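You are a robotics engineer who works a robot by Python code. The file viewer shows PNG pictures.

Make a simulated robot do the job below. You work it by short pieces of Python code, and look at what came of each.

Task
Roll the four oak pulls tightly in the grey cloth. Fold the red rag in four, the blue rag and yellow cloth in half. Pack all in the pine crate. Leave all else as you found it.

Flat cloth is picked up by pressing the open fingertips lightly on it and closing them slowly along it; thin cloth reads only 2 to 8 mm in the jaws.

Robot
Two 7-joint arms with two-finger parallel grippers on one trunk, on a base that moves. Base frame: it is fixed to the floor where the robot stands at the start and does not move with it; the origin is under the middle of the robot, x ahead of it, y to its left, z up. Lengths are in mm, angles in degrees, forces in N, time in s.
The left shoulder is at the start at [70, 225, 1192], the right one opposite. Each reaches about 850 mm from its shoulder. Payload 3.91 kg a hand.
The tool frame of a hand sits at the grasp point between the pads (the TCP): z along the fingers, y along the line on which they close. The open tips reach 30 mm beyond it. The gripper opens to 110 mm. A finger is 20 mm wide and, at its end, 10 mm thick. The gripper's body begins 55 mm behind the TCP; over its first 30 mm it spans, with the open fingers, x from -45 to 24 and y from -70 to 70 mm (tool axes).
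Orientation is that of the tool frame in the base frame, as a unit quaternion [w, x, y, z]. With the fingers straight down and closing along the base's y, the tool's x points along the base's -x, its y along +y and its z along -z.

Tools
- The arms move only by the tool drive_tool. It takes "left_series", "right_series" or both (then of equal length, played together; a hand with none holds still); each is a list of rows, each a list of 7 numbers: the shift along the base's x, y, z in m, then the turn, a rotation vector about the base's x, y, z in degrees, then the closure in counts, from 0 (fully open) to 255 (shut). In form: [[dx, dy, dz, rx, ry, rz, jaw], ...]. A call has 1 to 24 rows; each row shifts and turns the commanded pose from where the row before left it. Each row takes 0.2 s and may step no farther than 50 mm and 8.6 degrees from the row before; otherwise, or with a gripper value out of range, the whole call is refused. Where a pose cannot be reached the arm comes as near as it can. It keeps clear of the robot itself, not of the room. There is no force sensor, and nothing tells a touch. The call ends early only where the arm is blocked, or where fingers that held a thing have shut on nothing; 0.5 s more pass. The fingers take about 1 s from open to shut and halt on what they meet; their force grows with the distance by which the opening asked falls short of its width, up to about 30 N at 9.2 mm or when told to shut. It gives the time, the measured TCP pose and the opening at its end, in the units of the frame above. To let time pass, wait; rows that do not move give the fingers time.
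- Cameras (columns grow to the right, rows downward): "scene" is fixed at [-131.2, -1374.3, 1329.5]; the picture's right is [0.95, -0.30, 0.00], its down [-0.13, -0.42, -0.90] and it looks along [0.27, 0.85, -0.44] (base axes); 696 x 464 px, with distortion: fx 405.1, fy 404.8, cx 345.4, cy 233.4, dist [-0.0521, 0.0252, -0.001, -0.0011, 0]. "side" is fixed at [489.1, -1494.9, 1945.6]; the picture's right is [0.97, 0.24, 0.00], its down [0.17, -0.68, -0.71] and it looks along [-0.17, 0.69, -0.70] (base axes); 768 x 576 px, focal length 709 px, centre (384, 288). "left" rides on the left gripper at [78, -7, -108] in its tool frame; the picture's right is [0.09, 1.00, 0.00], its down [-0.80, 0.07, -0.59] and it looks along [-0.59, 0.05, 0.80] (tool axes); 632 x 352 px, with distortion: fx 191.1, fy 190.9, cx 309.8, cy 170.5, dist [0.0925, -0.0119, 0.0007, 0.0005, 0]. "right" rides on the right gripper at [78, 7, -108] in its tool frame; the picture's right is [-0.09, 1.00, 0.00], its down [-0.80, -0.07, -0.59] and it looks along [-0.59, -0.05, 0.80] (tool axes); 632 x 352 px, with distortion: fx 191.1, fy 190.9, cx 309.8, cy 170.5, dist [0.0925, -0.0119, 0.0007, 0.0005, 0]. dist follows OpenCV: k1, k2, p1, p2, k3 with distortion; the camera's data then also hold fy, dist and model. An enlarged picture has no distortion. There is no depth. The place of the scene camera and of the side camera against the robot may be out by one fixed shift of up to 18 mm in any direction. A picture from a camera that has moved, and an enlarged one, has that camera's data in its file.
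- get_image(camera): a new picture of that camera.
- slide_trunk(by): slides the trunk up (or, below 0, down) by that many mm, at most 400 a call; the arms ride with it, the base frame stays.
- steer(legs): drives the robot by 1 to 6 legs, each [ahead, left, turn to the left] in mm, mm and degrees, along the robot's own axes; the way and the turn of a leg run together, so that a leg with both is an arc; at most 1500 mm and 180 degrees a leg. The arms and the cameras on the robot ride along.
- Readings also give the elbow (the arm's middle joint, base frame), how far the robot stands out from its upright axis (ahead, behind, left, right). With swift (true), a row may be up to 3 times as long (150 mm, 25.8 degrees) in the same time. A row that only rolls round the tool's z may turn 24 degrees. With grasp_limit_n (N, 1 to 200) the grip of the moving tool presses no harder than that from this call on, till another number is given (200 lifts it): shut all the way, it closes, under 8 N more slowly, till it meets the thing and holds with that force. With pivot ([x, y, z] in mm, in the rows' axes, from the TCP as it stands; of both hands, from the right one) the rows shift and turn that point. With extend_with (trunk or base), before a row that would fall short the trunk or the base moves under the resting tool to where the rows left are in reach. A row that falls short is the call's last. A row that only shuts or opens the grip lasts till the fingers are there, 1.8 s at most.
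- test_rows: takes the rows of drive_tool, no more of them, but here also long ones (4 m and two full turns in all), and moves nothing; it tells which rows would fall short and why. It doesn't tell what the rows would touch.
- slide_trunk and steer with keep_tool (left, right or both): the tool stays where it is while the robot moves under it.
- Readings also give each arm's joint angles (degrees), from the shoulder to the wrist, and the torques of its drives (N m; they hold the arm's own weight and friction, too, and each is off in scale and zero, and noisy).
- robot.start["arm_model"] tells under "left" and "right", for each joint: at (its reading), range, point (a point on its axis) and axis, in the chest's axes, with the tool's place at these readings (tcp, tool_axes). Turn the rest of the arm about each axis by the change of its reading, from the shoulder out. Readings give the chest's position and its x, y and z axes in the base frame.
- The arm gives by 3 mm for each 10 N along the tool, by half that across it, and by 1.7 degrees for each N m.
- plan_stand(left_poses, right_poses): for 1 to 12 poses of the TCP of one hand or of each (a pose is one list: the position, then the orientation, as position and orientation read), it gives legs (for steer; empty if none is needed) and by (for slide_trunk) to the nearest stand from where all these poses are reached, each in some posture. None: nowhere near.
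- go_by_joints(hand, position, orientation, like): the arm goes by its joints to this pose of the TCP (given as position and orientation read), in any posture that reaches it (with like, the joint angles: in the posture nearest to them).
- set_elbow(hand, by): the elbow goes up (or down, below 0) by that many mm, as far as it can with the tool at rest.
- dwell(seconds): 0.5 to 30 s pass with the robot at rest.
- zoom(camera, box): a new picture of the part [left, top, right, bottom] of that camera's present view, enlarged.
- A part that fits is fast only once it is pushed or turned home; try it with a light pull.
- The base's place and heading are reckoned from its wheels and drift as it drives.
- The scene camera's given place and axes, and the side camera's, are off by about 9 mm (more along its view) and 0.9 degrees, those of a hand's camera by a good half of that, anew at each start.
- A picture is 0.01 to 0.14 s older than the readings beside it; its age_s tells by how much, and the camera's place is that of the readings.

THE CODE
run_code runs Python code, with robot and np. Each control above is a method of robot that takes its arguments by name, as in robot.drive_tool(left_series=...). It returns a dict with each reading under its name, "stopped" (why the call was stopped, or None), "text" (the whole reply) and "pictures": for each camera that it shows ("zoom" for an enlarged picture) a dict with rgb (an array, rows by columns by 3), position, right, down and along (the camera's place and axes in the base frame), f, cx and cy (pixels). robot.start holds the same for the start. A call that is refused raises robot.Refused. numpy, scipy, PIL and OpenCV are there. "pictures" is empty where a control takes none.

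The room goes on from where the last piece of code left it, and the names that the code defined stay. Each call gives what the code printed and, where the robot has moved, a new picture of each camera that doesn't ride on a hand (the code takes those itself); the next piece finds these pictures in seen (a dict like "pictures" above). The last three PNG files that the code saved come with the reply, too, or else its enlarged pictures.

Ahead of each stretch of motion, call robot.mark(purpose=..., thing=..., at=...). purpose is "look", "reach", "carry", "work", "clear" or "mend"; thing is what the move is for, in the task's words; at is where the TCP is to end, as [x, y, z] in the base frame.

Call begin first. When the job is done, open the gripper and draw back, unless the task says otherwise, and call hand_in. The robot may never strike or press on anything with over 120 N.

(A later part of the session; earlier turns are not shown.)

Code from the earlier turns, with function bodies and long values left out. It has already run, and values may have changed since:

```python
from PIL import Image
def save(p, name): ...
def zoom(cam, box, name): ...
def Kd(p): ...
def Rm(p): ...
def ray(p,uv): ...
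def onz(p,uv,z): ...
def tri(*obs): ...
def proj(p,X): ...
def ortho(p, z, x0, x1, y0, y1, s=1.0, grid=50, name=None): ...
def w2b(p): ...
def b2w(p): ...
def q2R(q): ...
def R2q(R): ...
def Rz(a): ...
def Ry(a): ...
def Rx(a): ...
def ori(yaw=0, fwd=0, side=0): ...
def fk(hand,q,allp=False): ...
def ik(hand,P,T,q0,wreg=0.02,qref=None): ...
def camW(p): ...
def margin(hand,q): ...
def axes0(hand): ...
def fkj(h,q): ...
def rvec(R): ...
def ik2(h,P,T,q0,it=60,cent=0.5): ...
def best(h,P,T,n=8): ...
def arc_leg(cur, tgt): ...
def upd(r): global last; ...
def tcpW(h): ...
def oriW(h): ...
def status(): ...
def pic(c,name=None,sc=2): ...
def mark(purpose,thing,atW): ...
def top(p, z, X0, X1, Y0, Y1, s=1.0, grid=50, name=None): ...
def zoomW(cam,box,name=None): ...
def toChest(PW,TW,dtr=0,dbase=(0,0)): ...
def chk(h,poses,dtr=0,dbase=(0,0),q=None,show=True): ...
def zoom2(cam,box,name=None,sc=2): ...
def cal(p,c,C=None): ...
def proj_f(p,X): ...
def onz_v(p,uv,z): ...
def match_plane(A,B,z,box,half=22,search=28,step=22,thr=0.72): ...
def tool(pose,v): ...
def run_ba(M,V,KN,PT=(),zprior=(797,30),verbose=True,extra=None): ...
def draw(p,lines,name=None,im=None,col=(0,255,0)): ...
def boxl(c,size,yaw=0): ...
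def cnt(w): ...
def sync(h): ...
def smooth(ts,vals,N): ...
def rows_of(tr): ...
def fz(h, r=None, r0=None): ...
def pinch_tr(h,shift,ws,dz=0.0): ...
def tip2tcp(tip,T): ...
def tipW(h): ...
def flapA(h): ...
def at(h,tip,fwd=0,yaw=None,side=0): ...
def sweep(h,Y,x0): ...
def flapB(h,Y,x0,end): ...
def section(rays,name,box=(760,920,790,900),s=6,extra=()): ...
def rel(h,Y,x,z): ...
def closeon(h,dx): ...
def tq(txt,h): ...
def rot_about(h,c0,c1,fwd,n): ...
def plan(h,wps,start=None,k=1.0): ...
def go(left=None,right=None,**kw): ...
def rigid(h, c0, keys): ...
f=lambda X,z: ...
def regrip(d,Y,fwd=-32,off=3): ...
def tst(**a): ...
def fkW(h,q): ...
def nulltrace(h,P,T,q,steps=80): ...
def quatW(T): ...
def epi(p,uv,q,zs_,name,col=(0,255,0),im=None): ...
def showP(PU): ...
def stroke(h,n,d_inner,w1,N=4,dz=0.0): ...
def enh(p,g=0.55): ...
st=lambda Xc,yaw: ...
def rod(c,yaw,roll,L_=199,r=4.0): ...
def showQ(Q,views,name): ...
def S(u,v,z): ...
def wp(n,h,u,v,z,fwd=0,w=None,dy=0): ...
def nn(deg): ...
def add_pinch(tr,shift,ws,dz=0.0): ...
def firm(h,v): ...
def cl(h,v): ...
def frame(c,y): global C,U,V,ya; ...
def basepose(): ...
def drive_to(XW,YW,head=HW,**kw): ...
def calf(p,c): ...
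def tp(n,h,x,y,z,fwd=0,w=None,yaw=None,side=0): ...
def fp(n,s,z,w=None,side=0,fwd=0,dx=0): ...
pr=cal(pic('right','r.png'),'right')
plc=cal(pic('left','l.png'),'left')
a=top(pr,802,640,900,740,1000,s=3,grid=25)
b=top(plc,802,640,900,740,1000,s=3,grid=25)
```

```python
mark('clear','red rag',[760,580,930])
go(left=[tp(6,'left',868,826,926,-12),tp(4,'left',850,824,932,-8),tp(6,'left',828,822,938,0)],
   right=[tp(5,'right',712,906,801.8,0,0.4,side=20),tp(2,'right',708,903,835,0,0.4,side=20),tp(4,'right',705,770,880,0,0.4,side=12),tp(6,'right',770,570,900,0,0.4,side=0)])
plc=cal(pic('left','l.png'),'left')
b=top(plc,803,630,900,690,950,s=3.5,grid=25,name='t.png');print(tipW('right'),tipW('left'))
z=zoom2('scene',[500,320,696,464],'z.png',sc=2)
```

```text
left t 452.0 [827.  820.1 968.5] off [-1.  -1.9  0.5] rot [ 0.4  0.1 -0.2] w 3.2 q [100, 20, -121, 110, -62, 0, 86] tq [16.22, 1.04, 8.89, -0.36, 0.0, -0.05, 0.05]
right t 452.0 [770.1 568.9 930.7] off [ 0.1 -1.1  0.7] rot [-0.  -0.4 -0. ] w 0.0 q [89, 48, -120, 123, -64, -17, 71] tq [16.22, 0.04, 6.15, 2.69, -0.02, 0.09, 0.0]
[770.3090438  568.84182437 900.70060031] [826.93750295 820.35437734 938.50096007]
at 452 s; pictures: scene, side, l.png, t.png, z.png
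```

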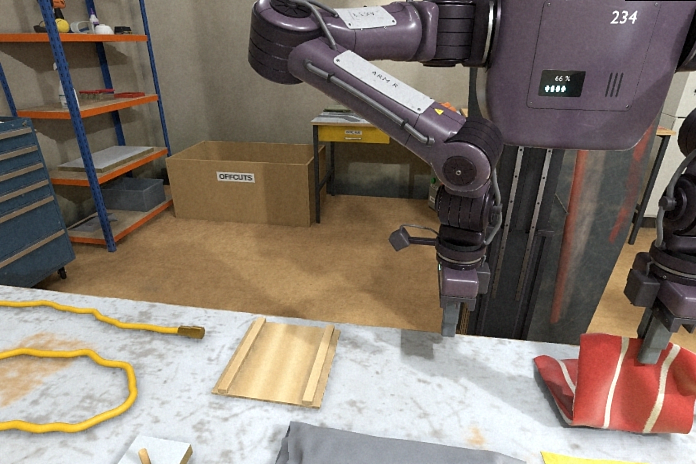

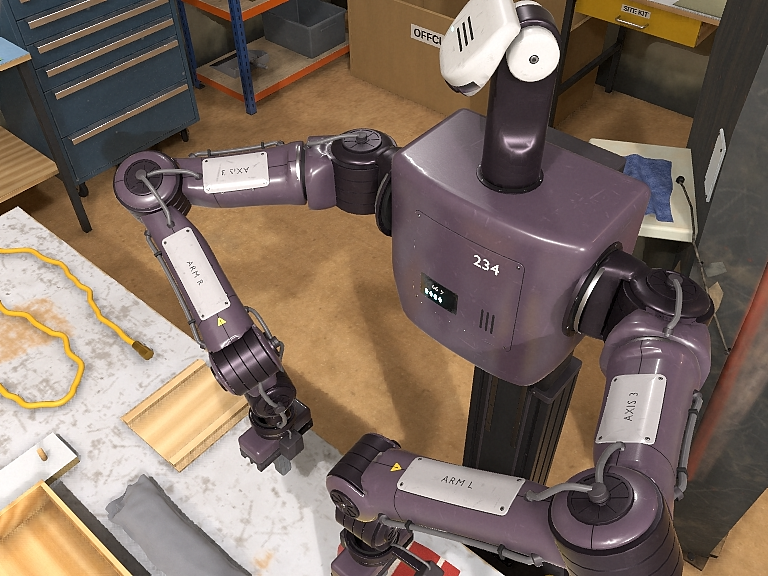

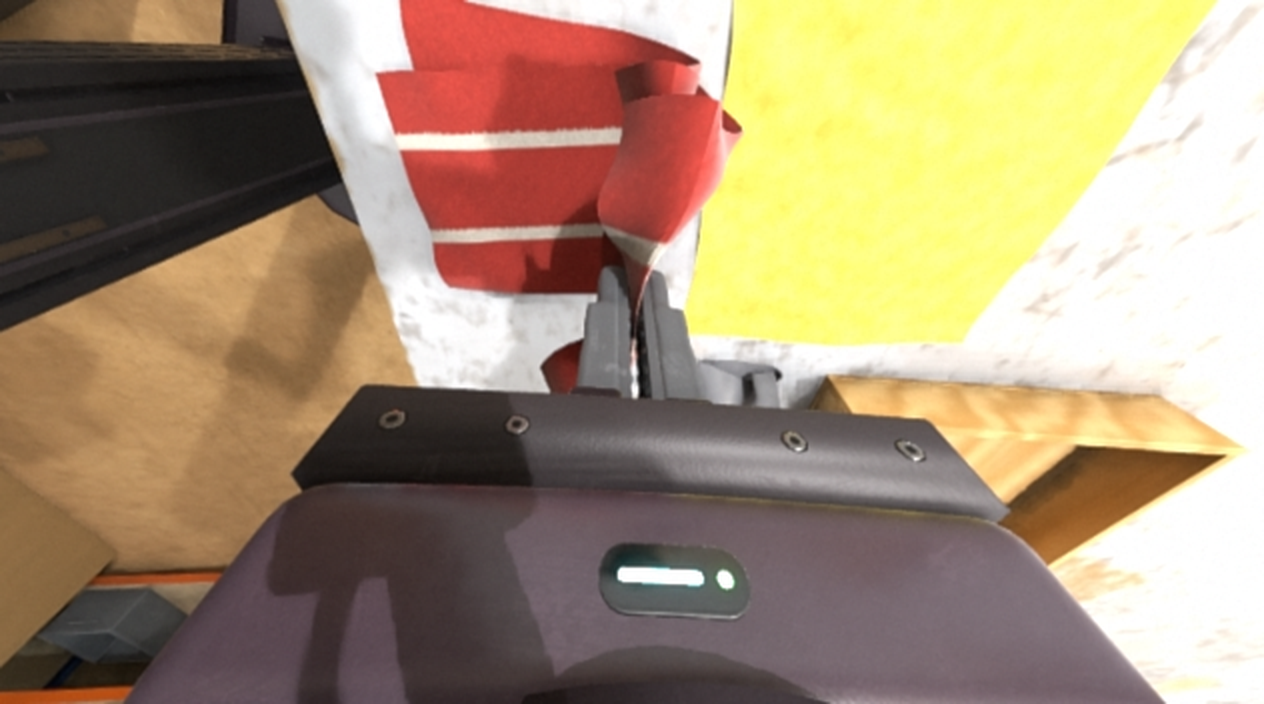

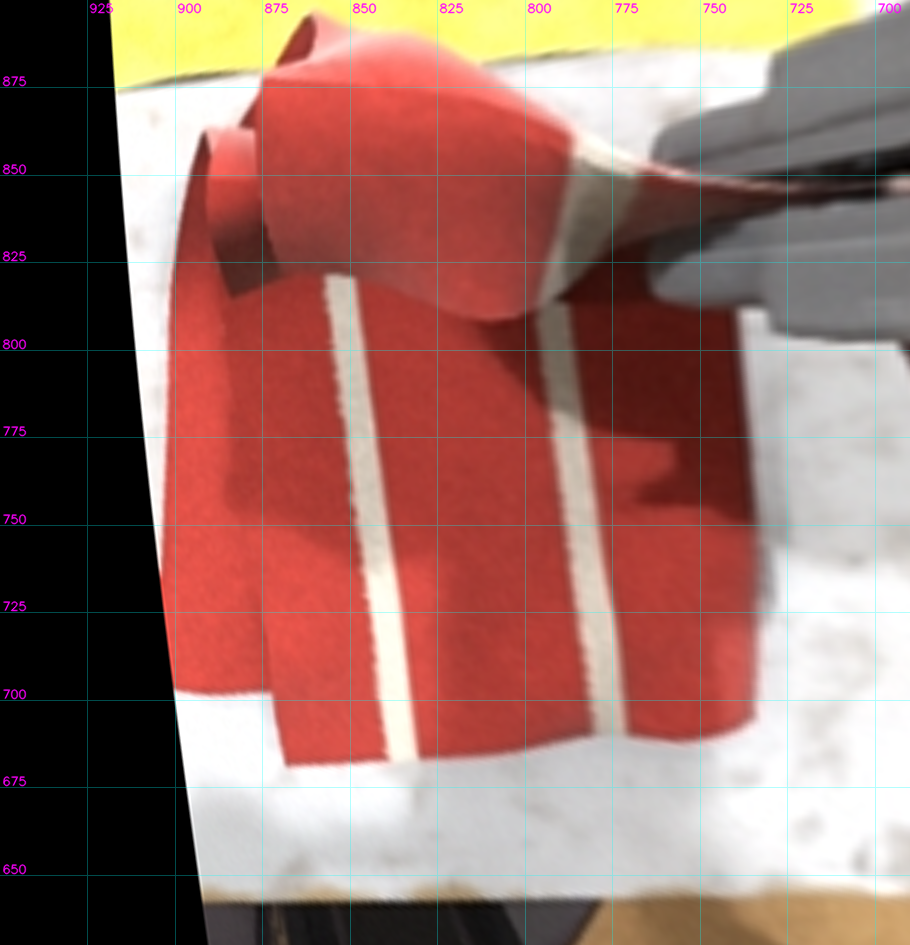

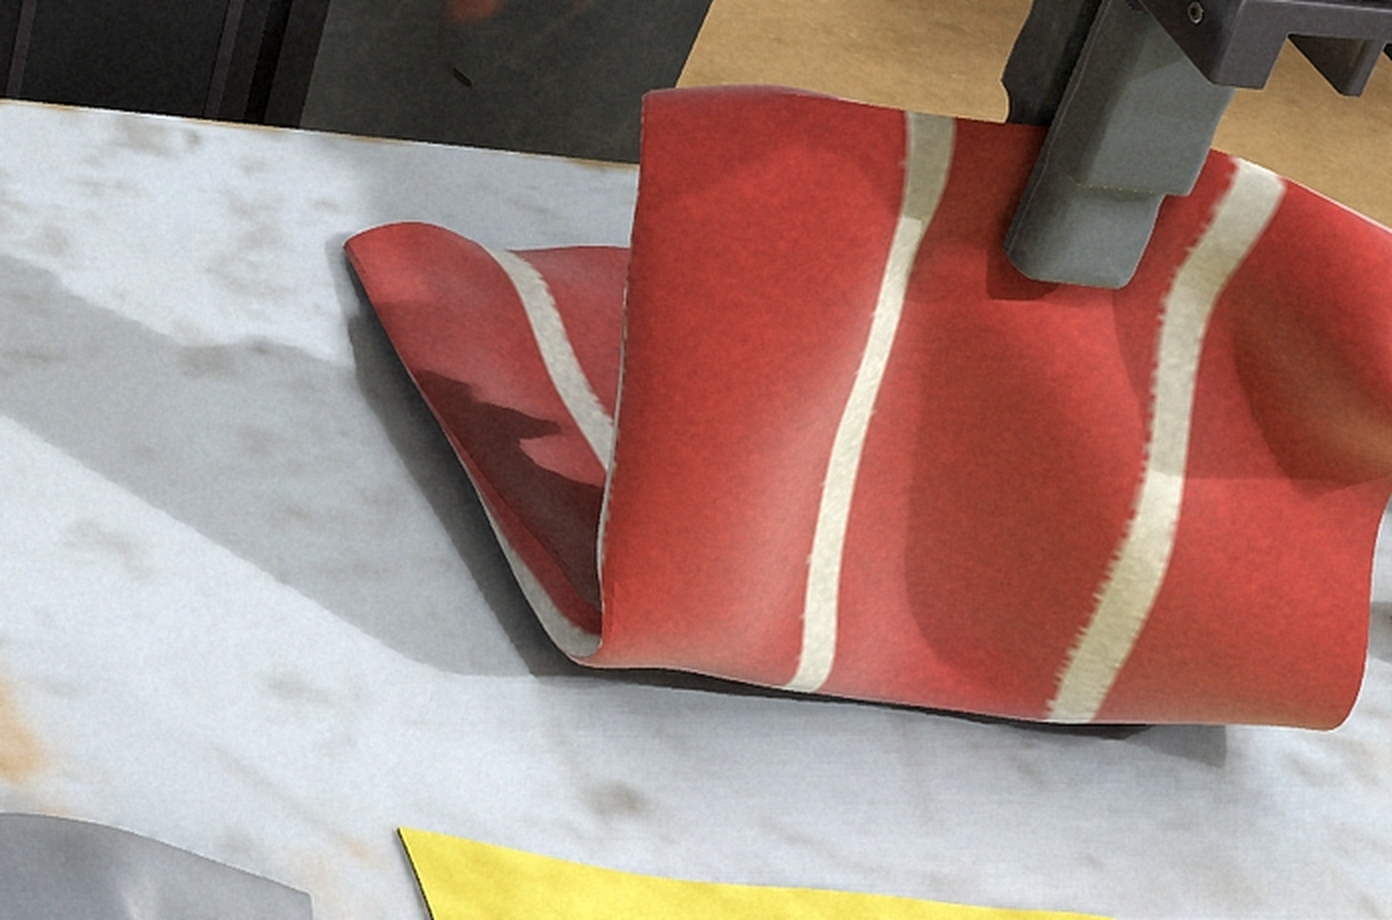

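```python
mark('work','red rag',[747,812,850])
go(left=[tp(4,'left',778,816,908,6,yaw=-86),tp(3,'left',750,812,866,6,yaw=-83),tp(4,'left',747,812,822,3,yaw=-82.5)])
plc=cal(pic('left','l.png'),'left')
b=top(plc,806,630,900,690,950,s=3.5,grid=25,name='t.png');print(tipW('right'),tipW('left'))
z=zoom2('scene',[500,320,696,464],'z.png',sc=2)
```

```text
left t 454.8 [744.8 810.1 852.1] off [-0.6 -1.9  0.1] rot [ 0.1 -0.1 -0.2] w 3.2 q [81, 16, -127, 108, -55, -23, 97] tq [14.04, 0.91, 8.08, 2.3, -0.04, -0.26, 0.02]
[769.9132712  569.2070148  900.20060031] [746.42940886 810.10076532 822.14350618]
at 455 s; pictures: scene, side, l.png, t.png, z.png
```

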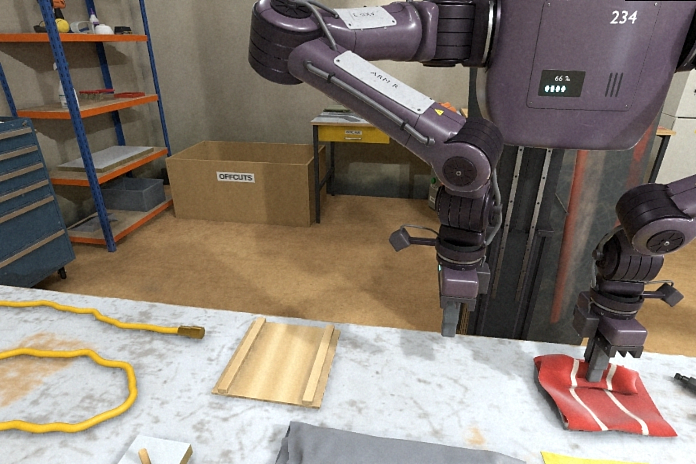

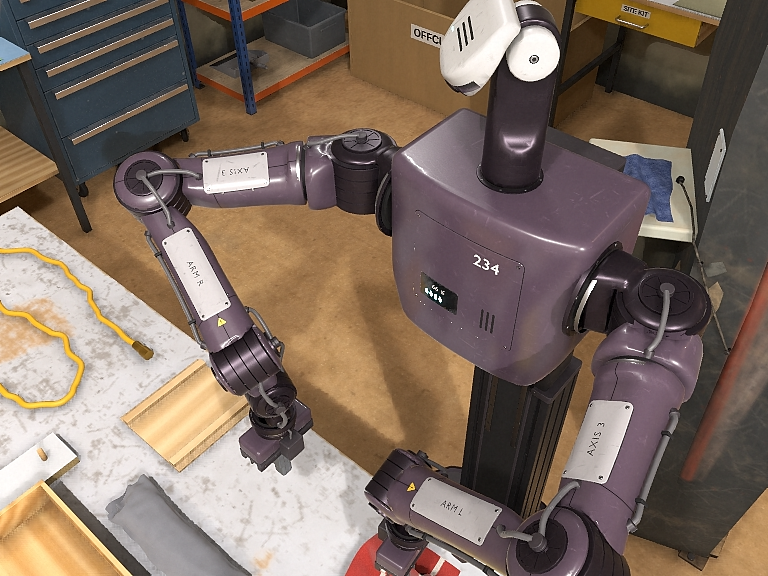

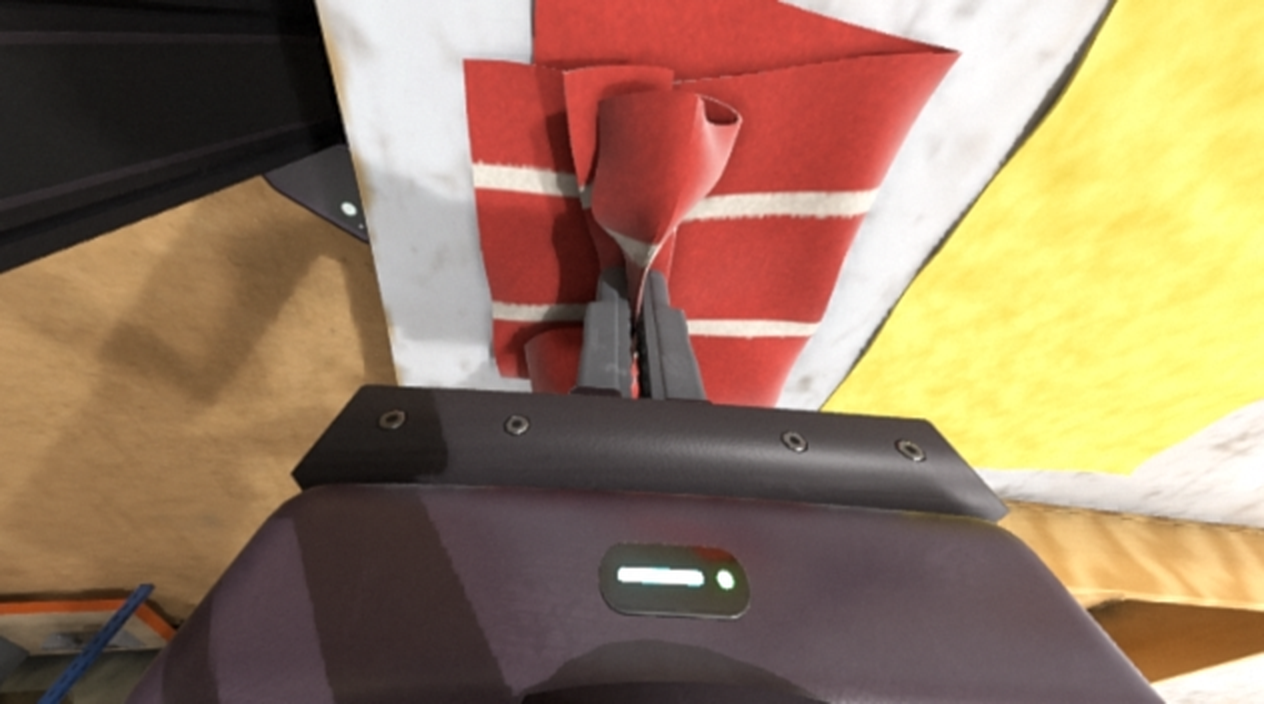

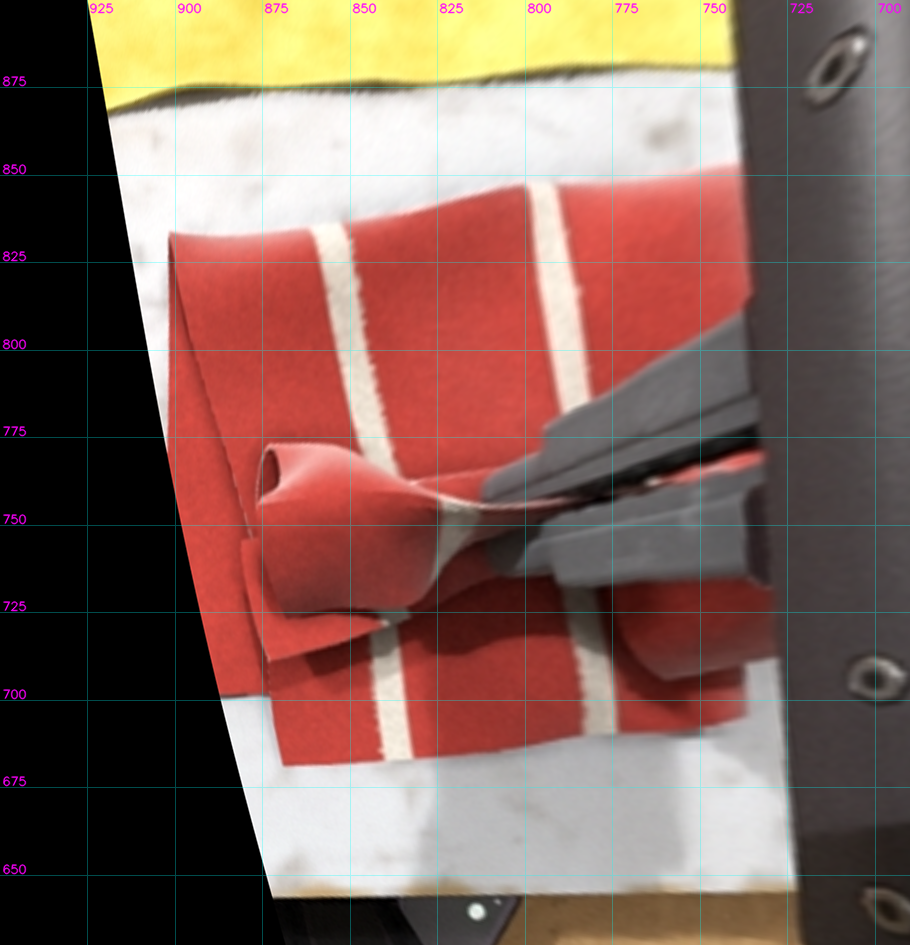

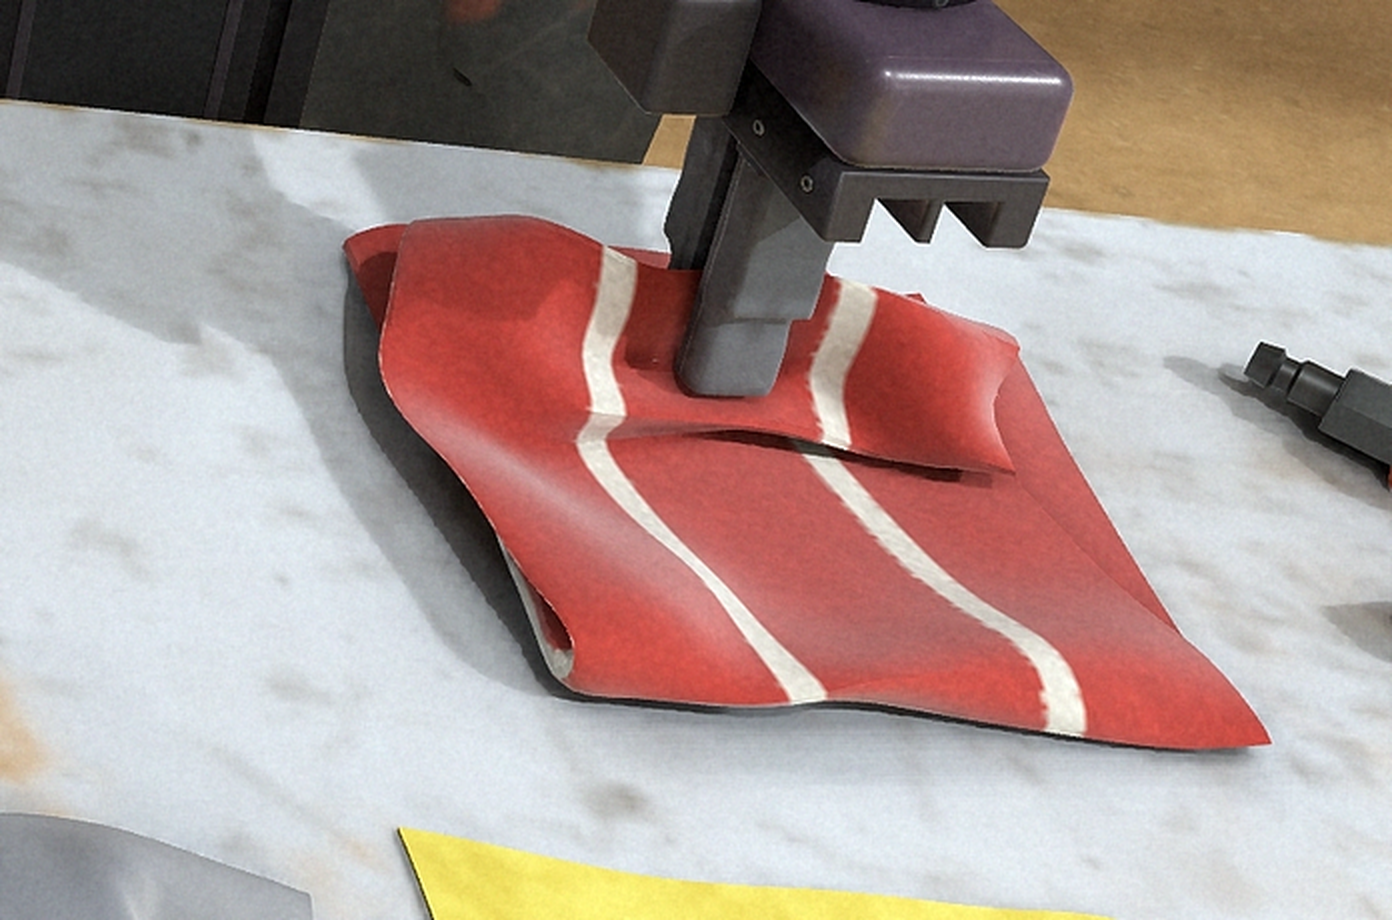

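```python
L=[tp(3,'left',752,812,870,3,yaw=-83),tp(4,'left',805,818,922,-2,yaw=-85),tp(5,'left',885,826,925,-18,yaw=-87)]
R=[tp(6,'right',735,640,895,-3,25,yaw=115,side=2),tp(6,'right',695,830,870,-8.4,43.5,yaw=143,side=5.4),tp(4,'right',693,884,826,-8.4,43.5,yaw=147,side=5.4)]
print(tst(left=L,right=R)); chk('right',[(w[1],w[2]) for w in R])
T=R[-1][2];print(T[:,1],T[:,2])
```

```text
every row is in reach
right [737. 639. 925.] err 0 worst 0 margin 15 [  79.   38. -110.  121.  -69.  -18.   55.] elbow [ 307. -394.  -52.]
right [699. 827. 900.] err 0 worst 0 margin 19 [  75.    2. -110.  100.  -65.  -11.   42.] elbow [ 355. -216.  -84.]
right [697. 881. 856.] err 0 worst 0 margin 16 [  64.   -7. -107.   82.  -67.  -15.   30.] elbow [ 329. -169. -135.]
[-5.38796329e-01 -8.42436013e-01  2.83545850e-04] [-0.14608303  0.09309875 -0.98488191]
at 455 s; pictures: scene, side
```

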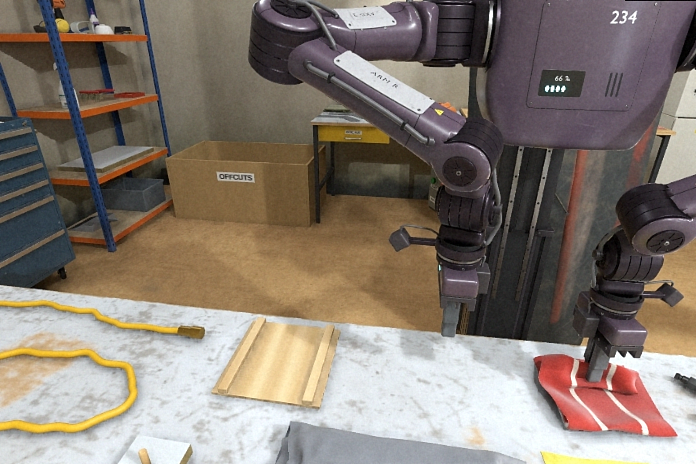

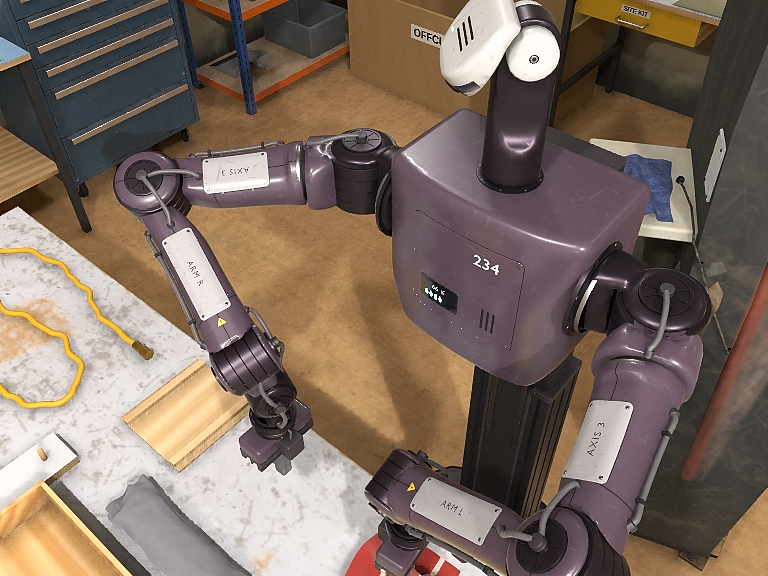

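```python
mark('mend','red rag',[697,881,856])
R[0]=(8,)+R[0][1:]
go(left=L,right=R)
pr=cal(pic('right','r.png'),'right');plc=cal(pic('left','l.png'),'left')
a=top(pr,802,660,780,820,940,s=7,grid=10,name='t.png');print(tipW('right'),tipW('left'))
```

```text
left t 459.4 [893.7 824.6 953.6] off [-0.6 -1.4  0.1] rot [ 0.2 -0.   0.2] w 3.2 q [93, 12, -119, 76, -70, 25, 67] tq [18.92, -0.26, 8.07, -1.49, -0.34, 0.26, 0.03]
right t 459.4 [697.5 880.  856.3] off [ 0.1 -1.2  0.8] rot [0. 0. 0.] w 44.0 q [74, -11, -118, 85, -58, -7, 38] tq [17.41, -1.61, 7.05, 3.03, 0.38, 0.13, -0.05]
[693.09624339 882.81662244 826.75770396] [884.4165172  824.63988131 925.06428989]
at 459 s; pictures: scene, side, r.png, l.png, t.png
```

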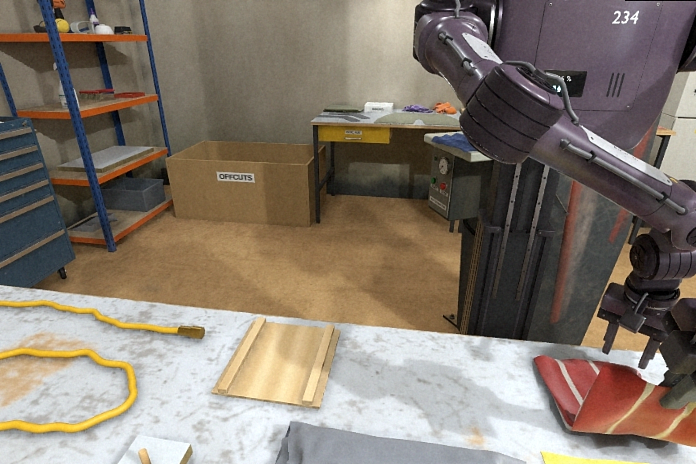

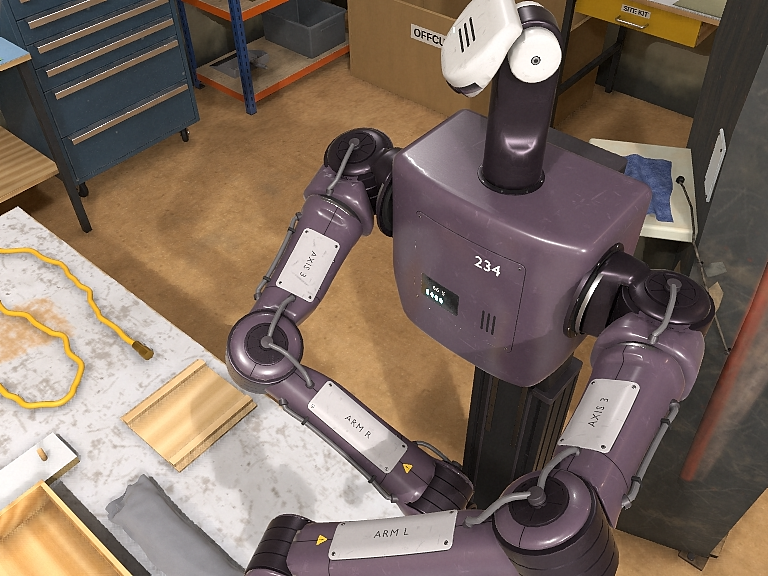

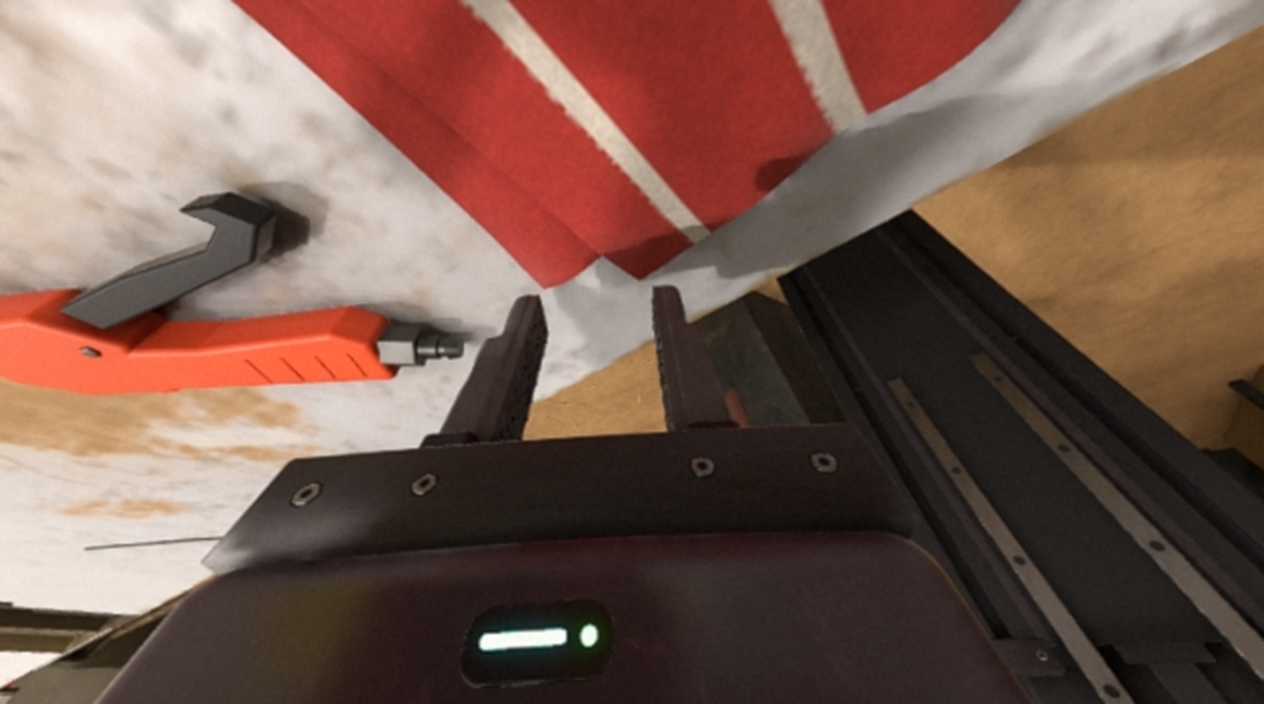

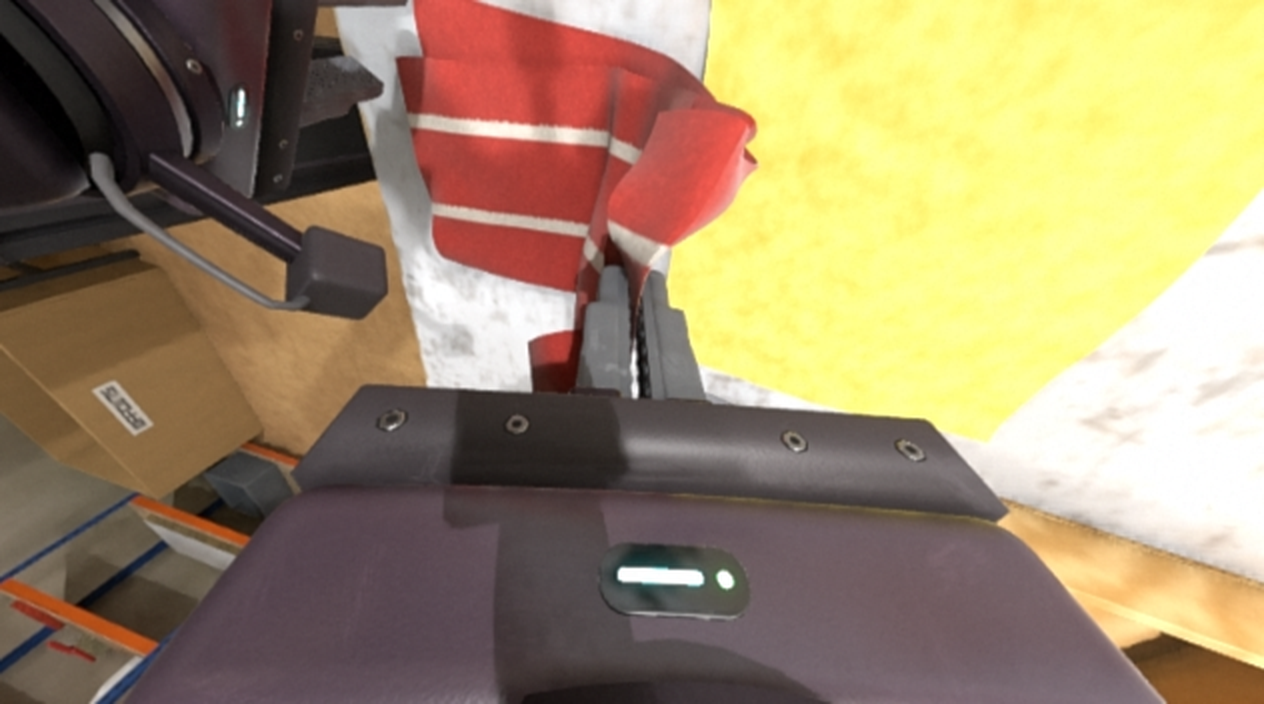

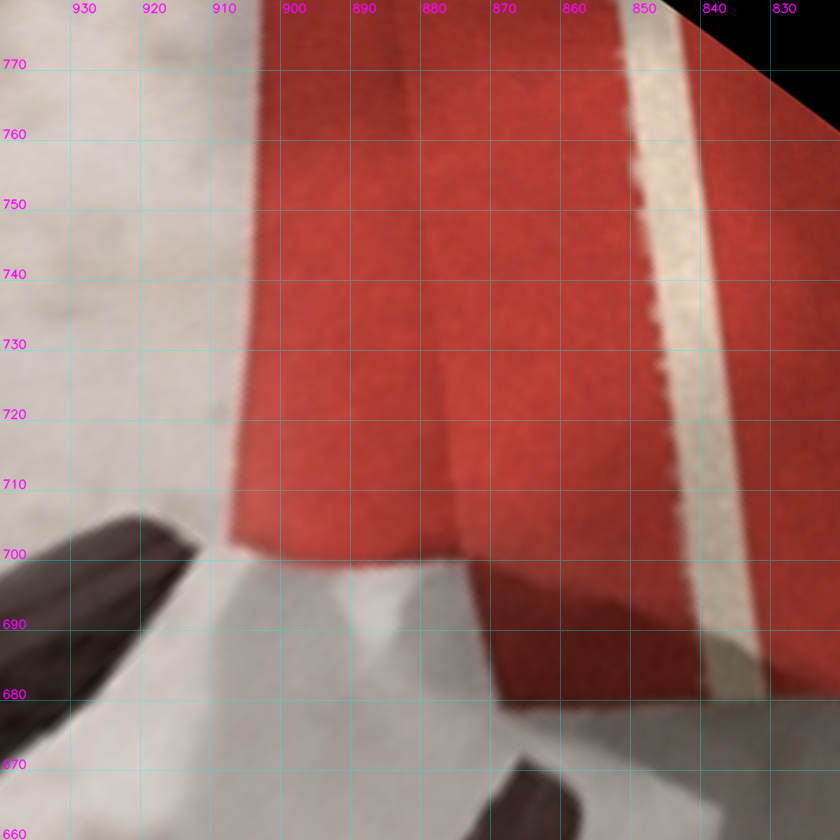

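```python
mark('mend','red rag',[696,883,831])
a=lambda n,z,w: tp(n,'right',691.4,885.6,z,-8.4,w,yaw=147,side=5.4)
go(right=[a(3,806,41.5),a(1,801.3,41.5),a(1,801.3,41.5),a(5,801.3,17),a(1,801.3,17)])
pr=cal(pic('right','r.png'),'right');plc=cal(pic('left','l.png'),'left')
top(pr,802,660,780,820,940,s=7,grid=10,name='t.png');print(tipW('right'),tipW('left'))
```

```text
right t 467.5 [696.1 881.8 833. ] off [ 0.3 -1.   2.2] rot [ 0.4 -0.1 -0.2] w 16.4 q [71, -12, -120, 82, -56, -8, 36] tq [15.24, -1.91, 5.34, 2.55, 0.08, 0.2, -0.04]
[691.75742003 884.80471541 803.47041522] [884.27905126 824.46352056 925.16428989]
at 468 s; pictures: scene, side, r.png, l.png, t.png
```

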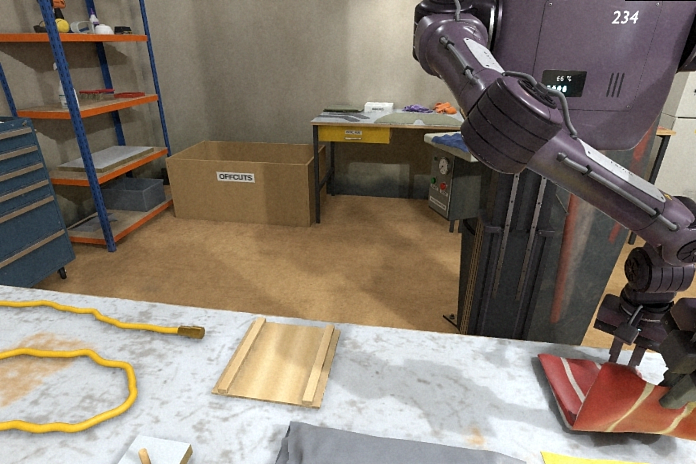

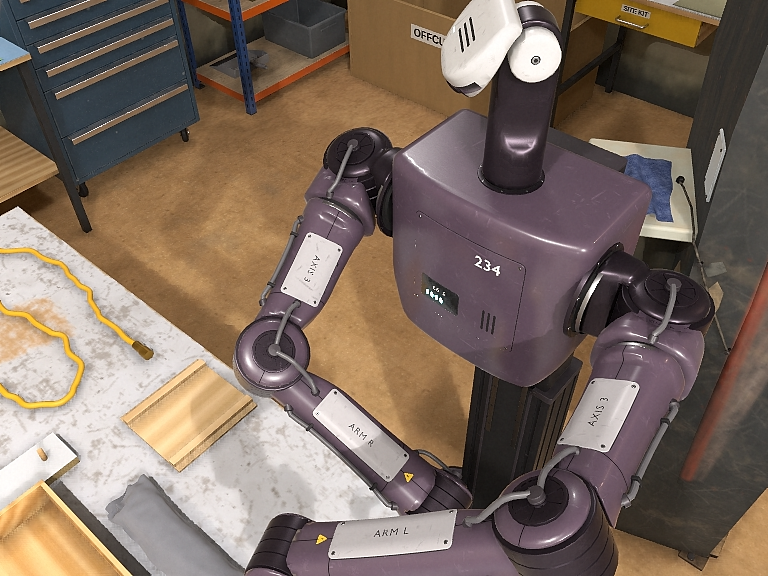

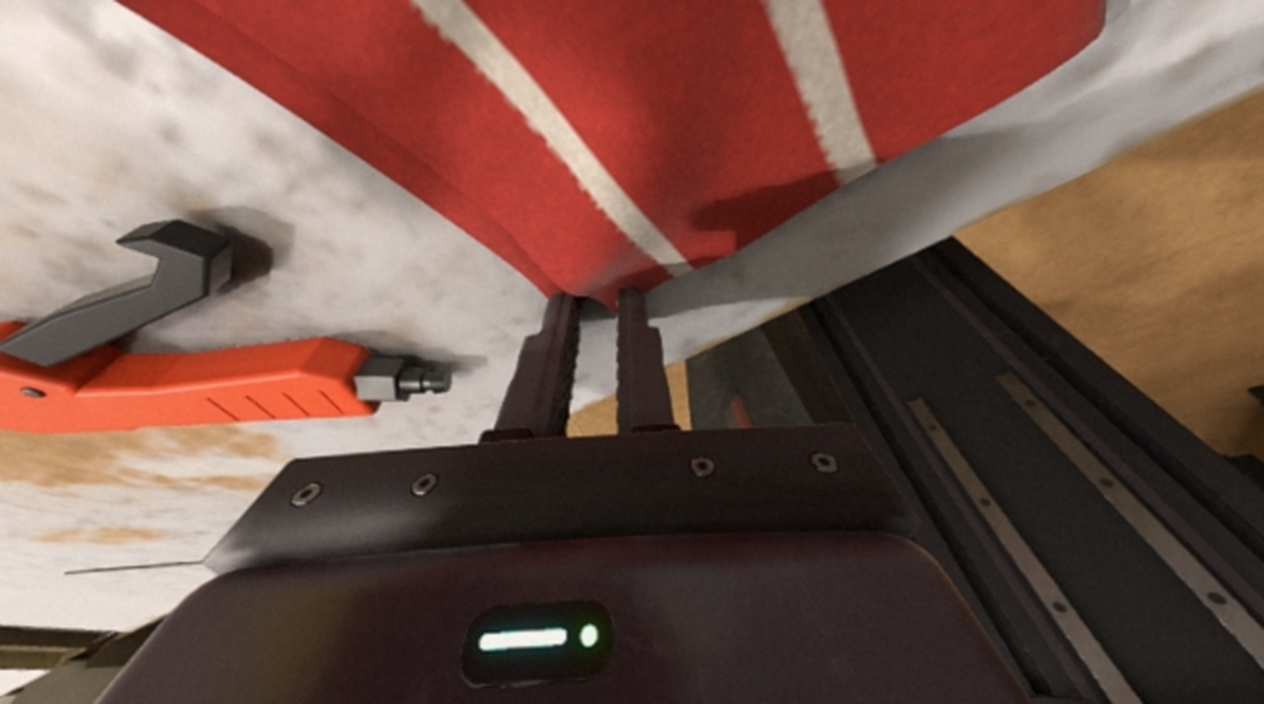

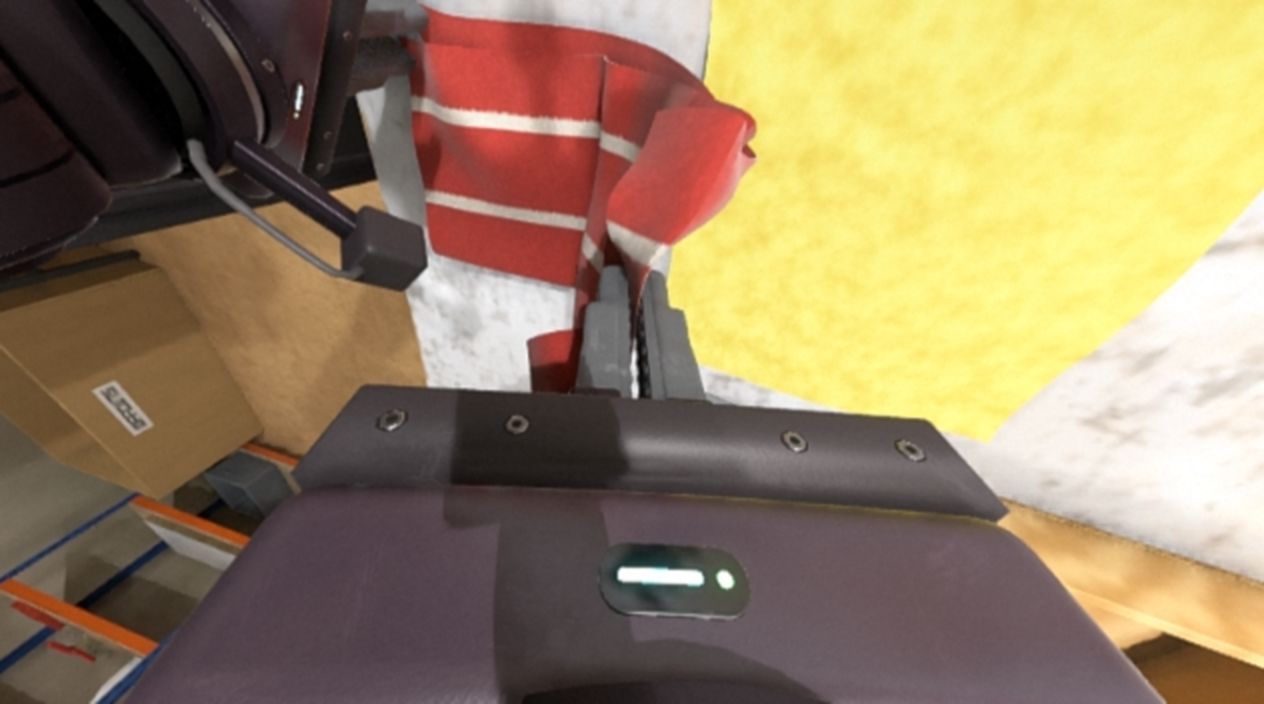

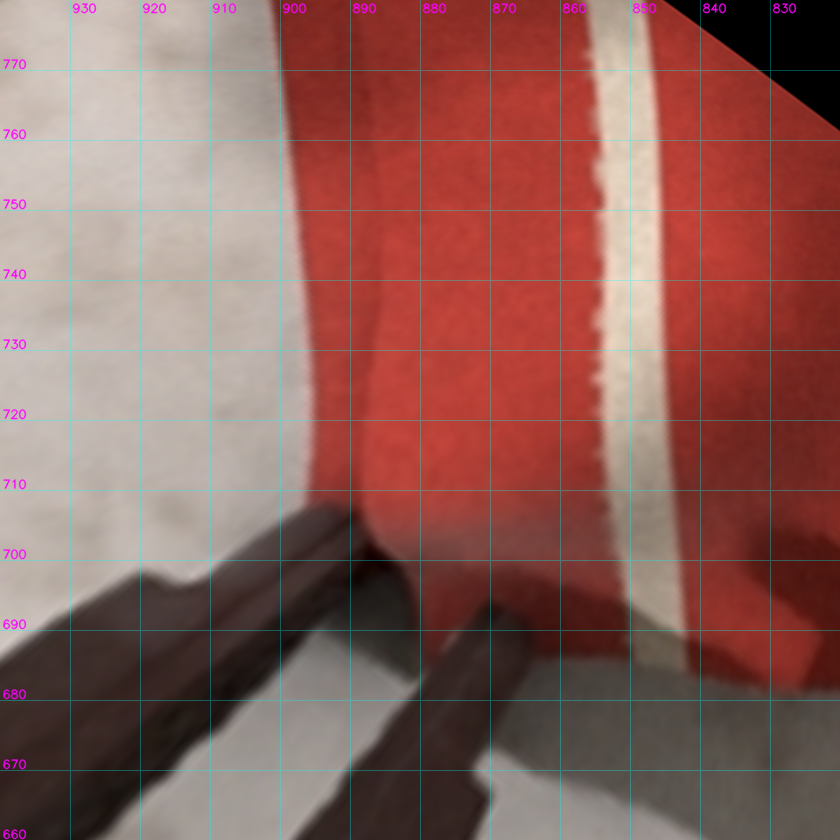

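```python
mark('clear','red rag',[770,570,930])
go(left=[tp(6,'left',885,826,925,-18,yaw=-87),tp(4,'left',860,826,932,-10,yaw=-87),tp(5,'left',815,825,935,0,yaw=-87)],
   right=[a(2,830,17),tp(5,'right',700,760,880,-6,17,yaw=135,side=4),tp(8,'right',770,570,900,0,30,yaw=90)])
plc=cal(pic('left','l.png'),'left')
b=top(plc,803,630,900,690,950,s=3.5,grid=25,name='t.png');print(tipW('right'),tipW('left'))
z=zoom2('scene',[500,320,696,464],'z.png',sc=2)
```

```text
left t 471.6 [814.2 823.2 964.7] off [-0.8 -1.8 -0.3] rot [-0.   0.   0.2] w 3.2 q [96, 23, -118, 112, -64, -4, 89] tq [15.11, 1.25, 8.58, 0.26, 0.11, -0.14, -0.05]
right t 471.6 [769.4 569.  930.6] off [-0.6 -1.   0.6] rot [ 0.2  0.1 -0. ] w 30.4 q [87, 49, -118, 122, -64, -17, 70] tq [15.85, 0.32, 6.16, 3.24, -0.03, -0.02, 0.02]
[769.37999592 569.08050336 900.60024013] [814.21054475 823.22046186 934.7       ]
at 472 s; pictures: scene, side, l.png, t.png, z.png
```

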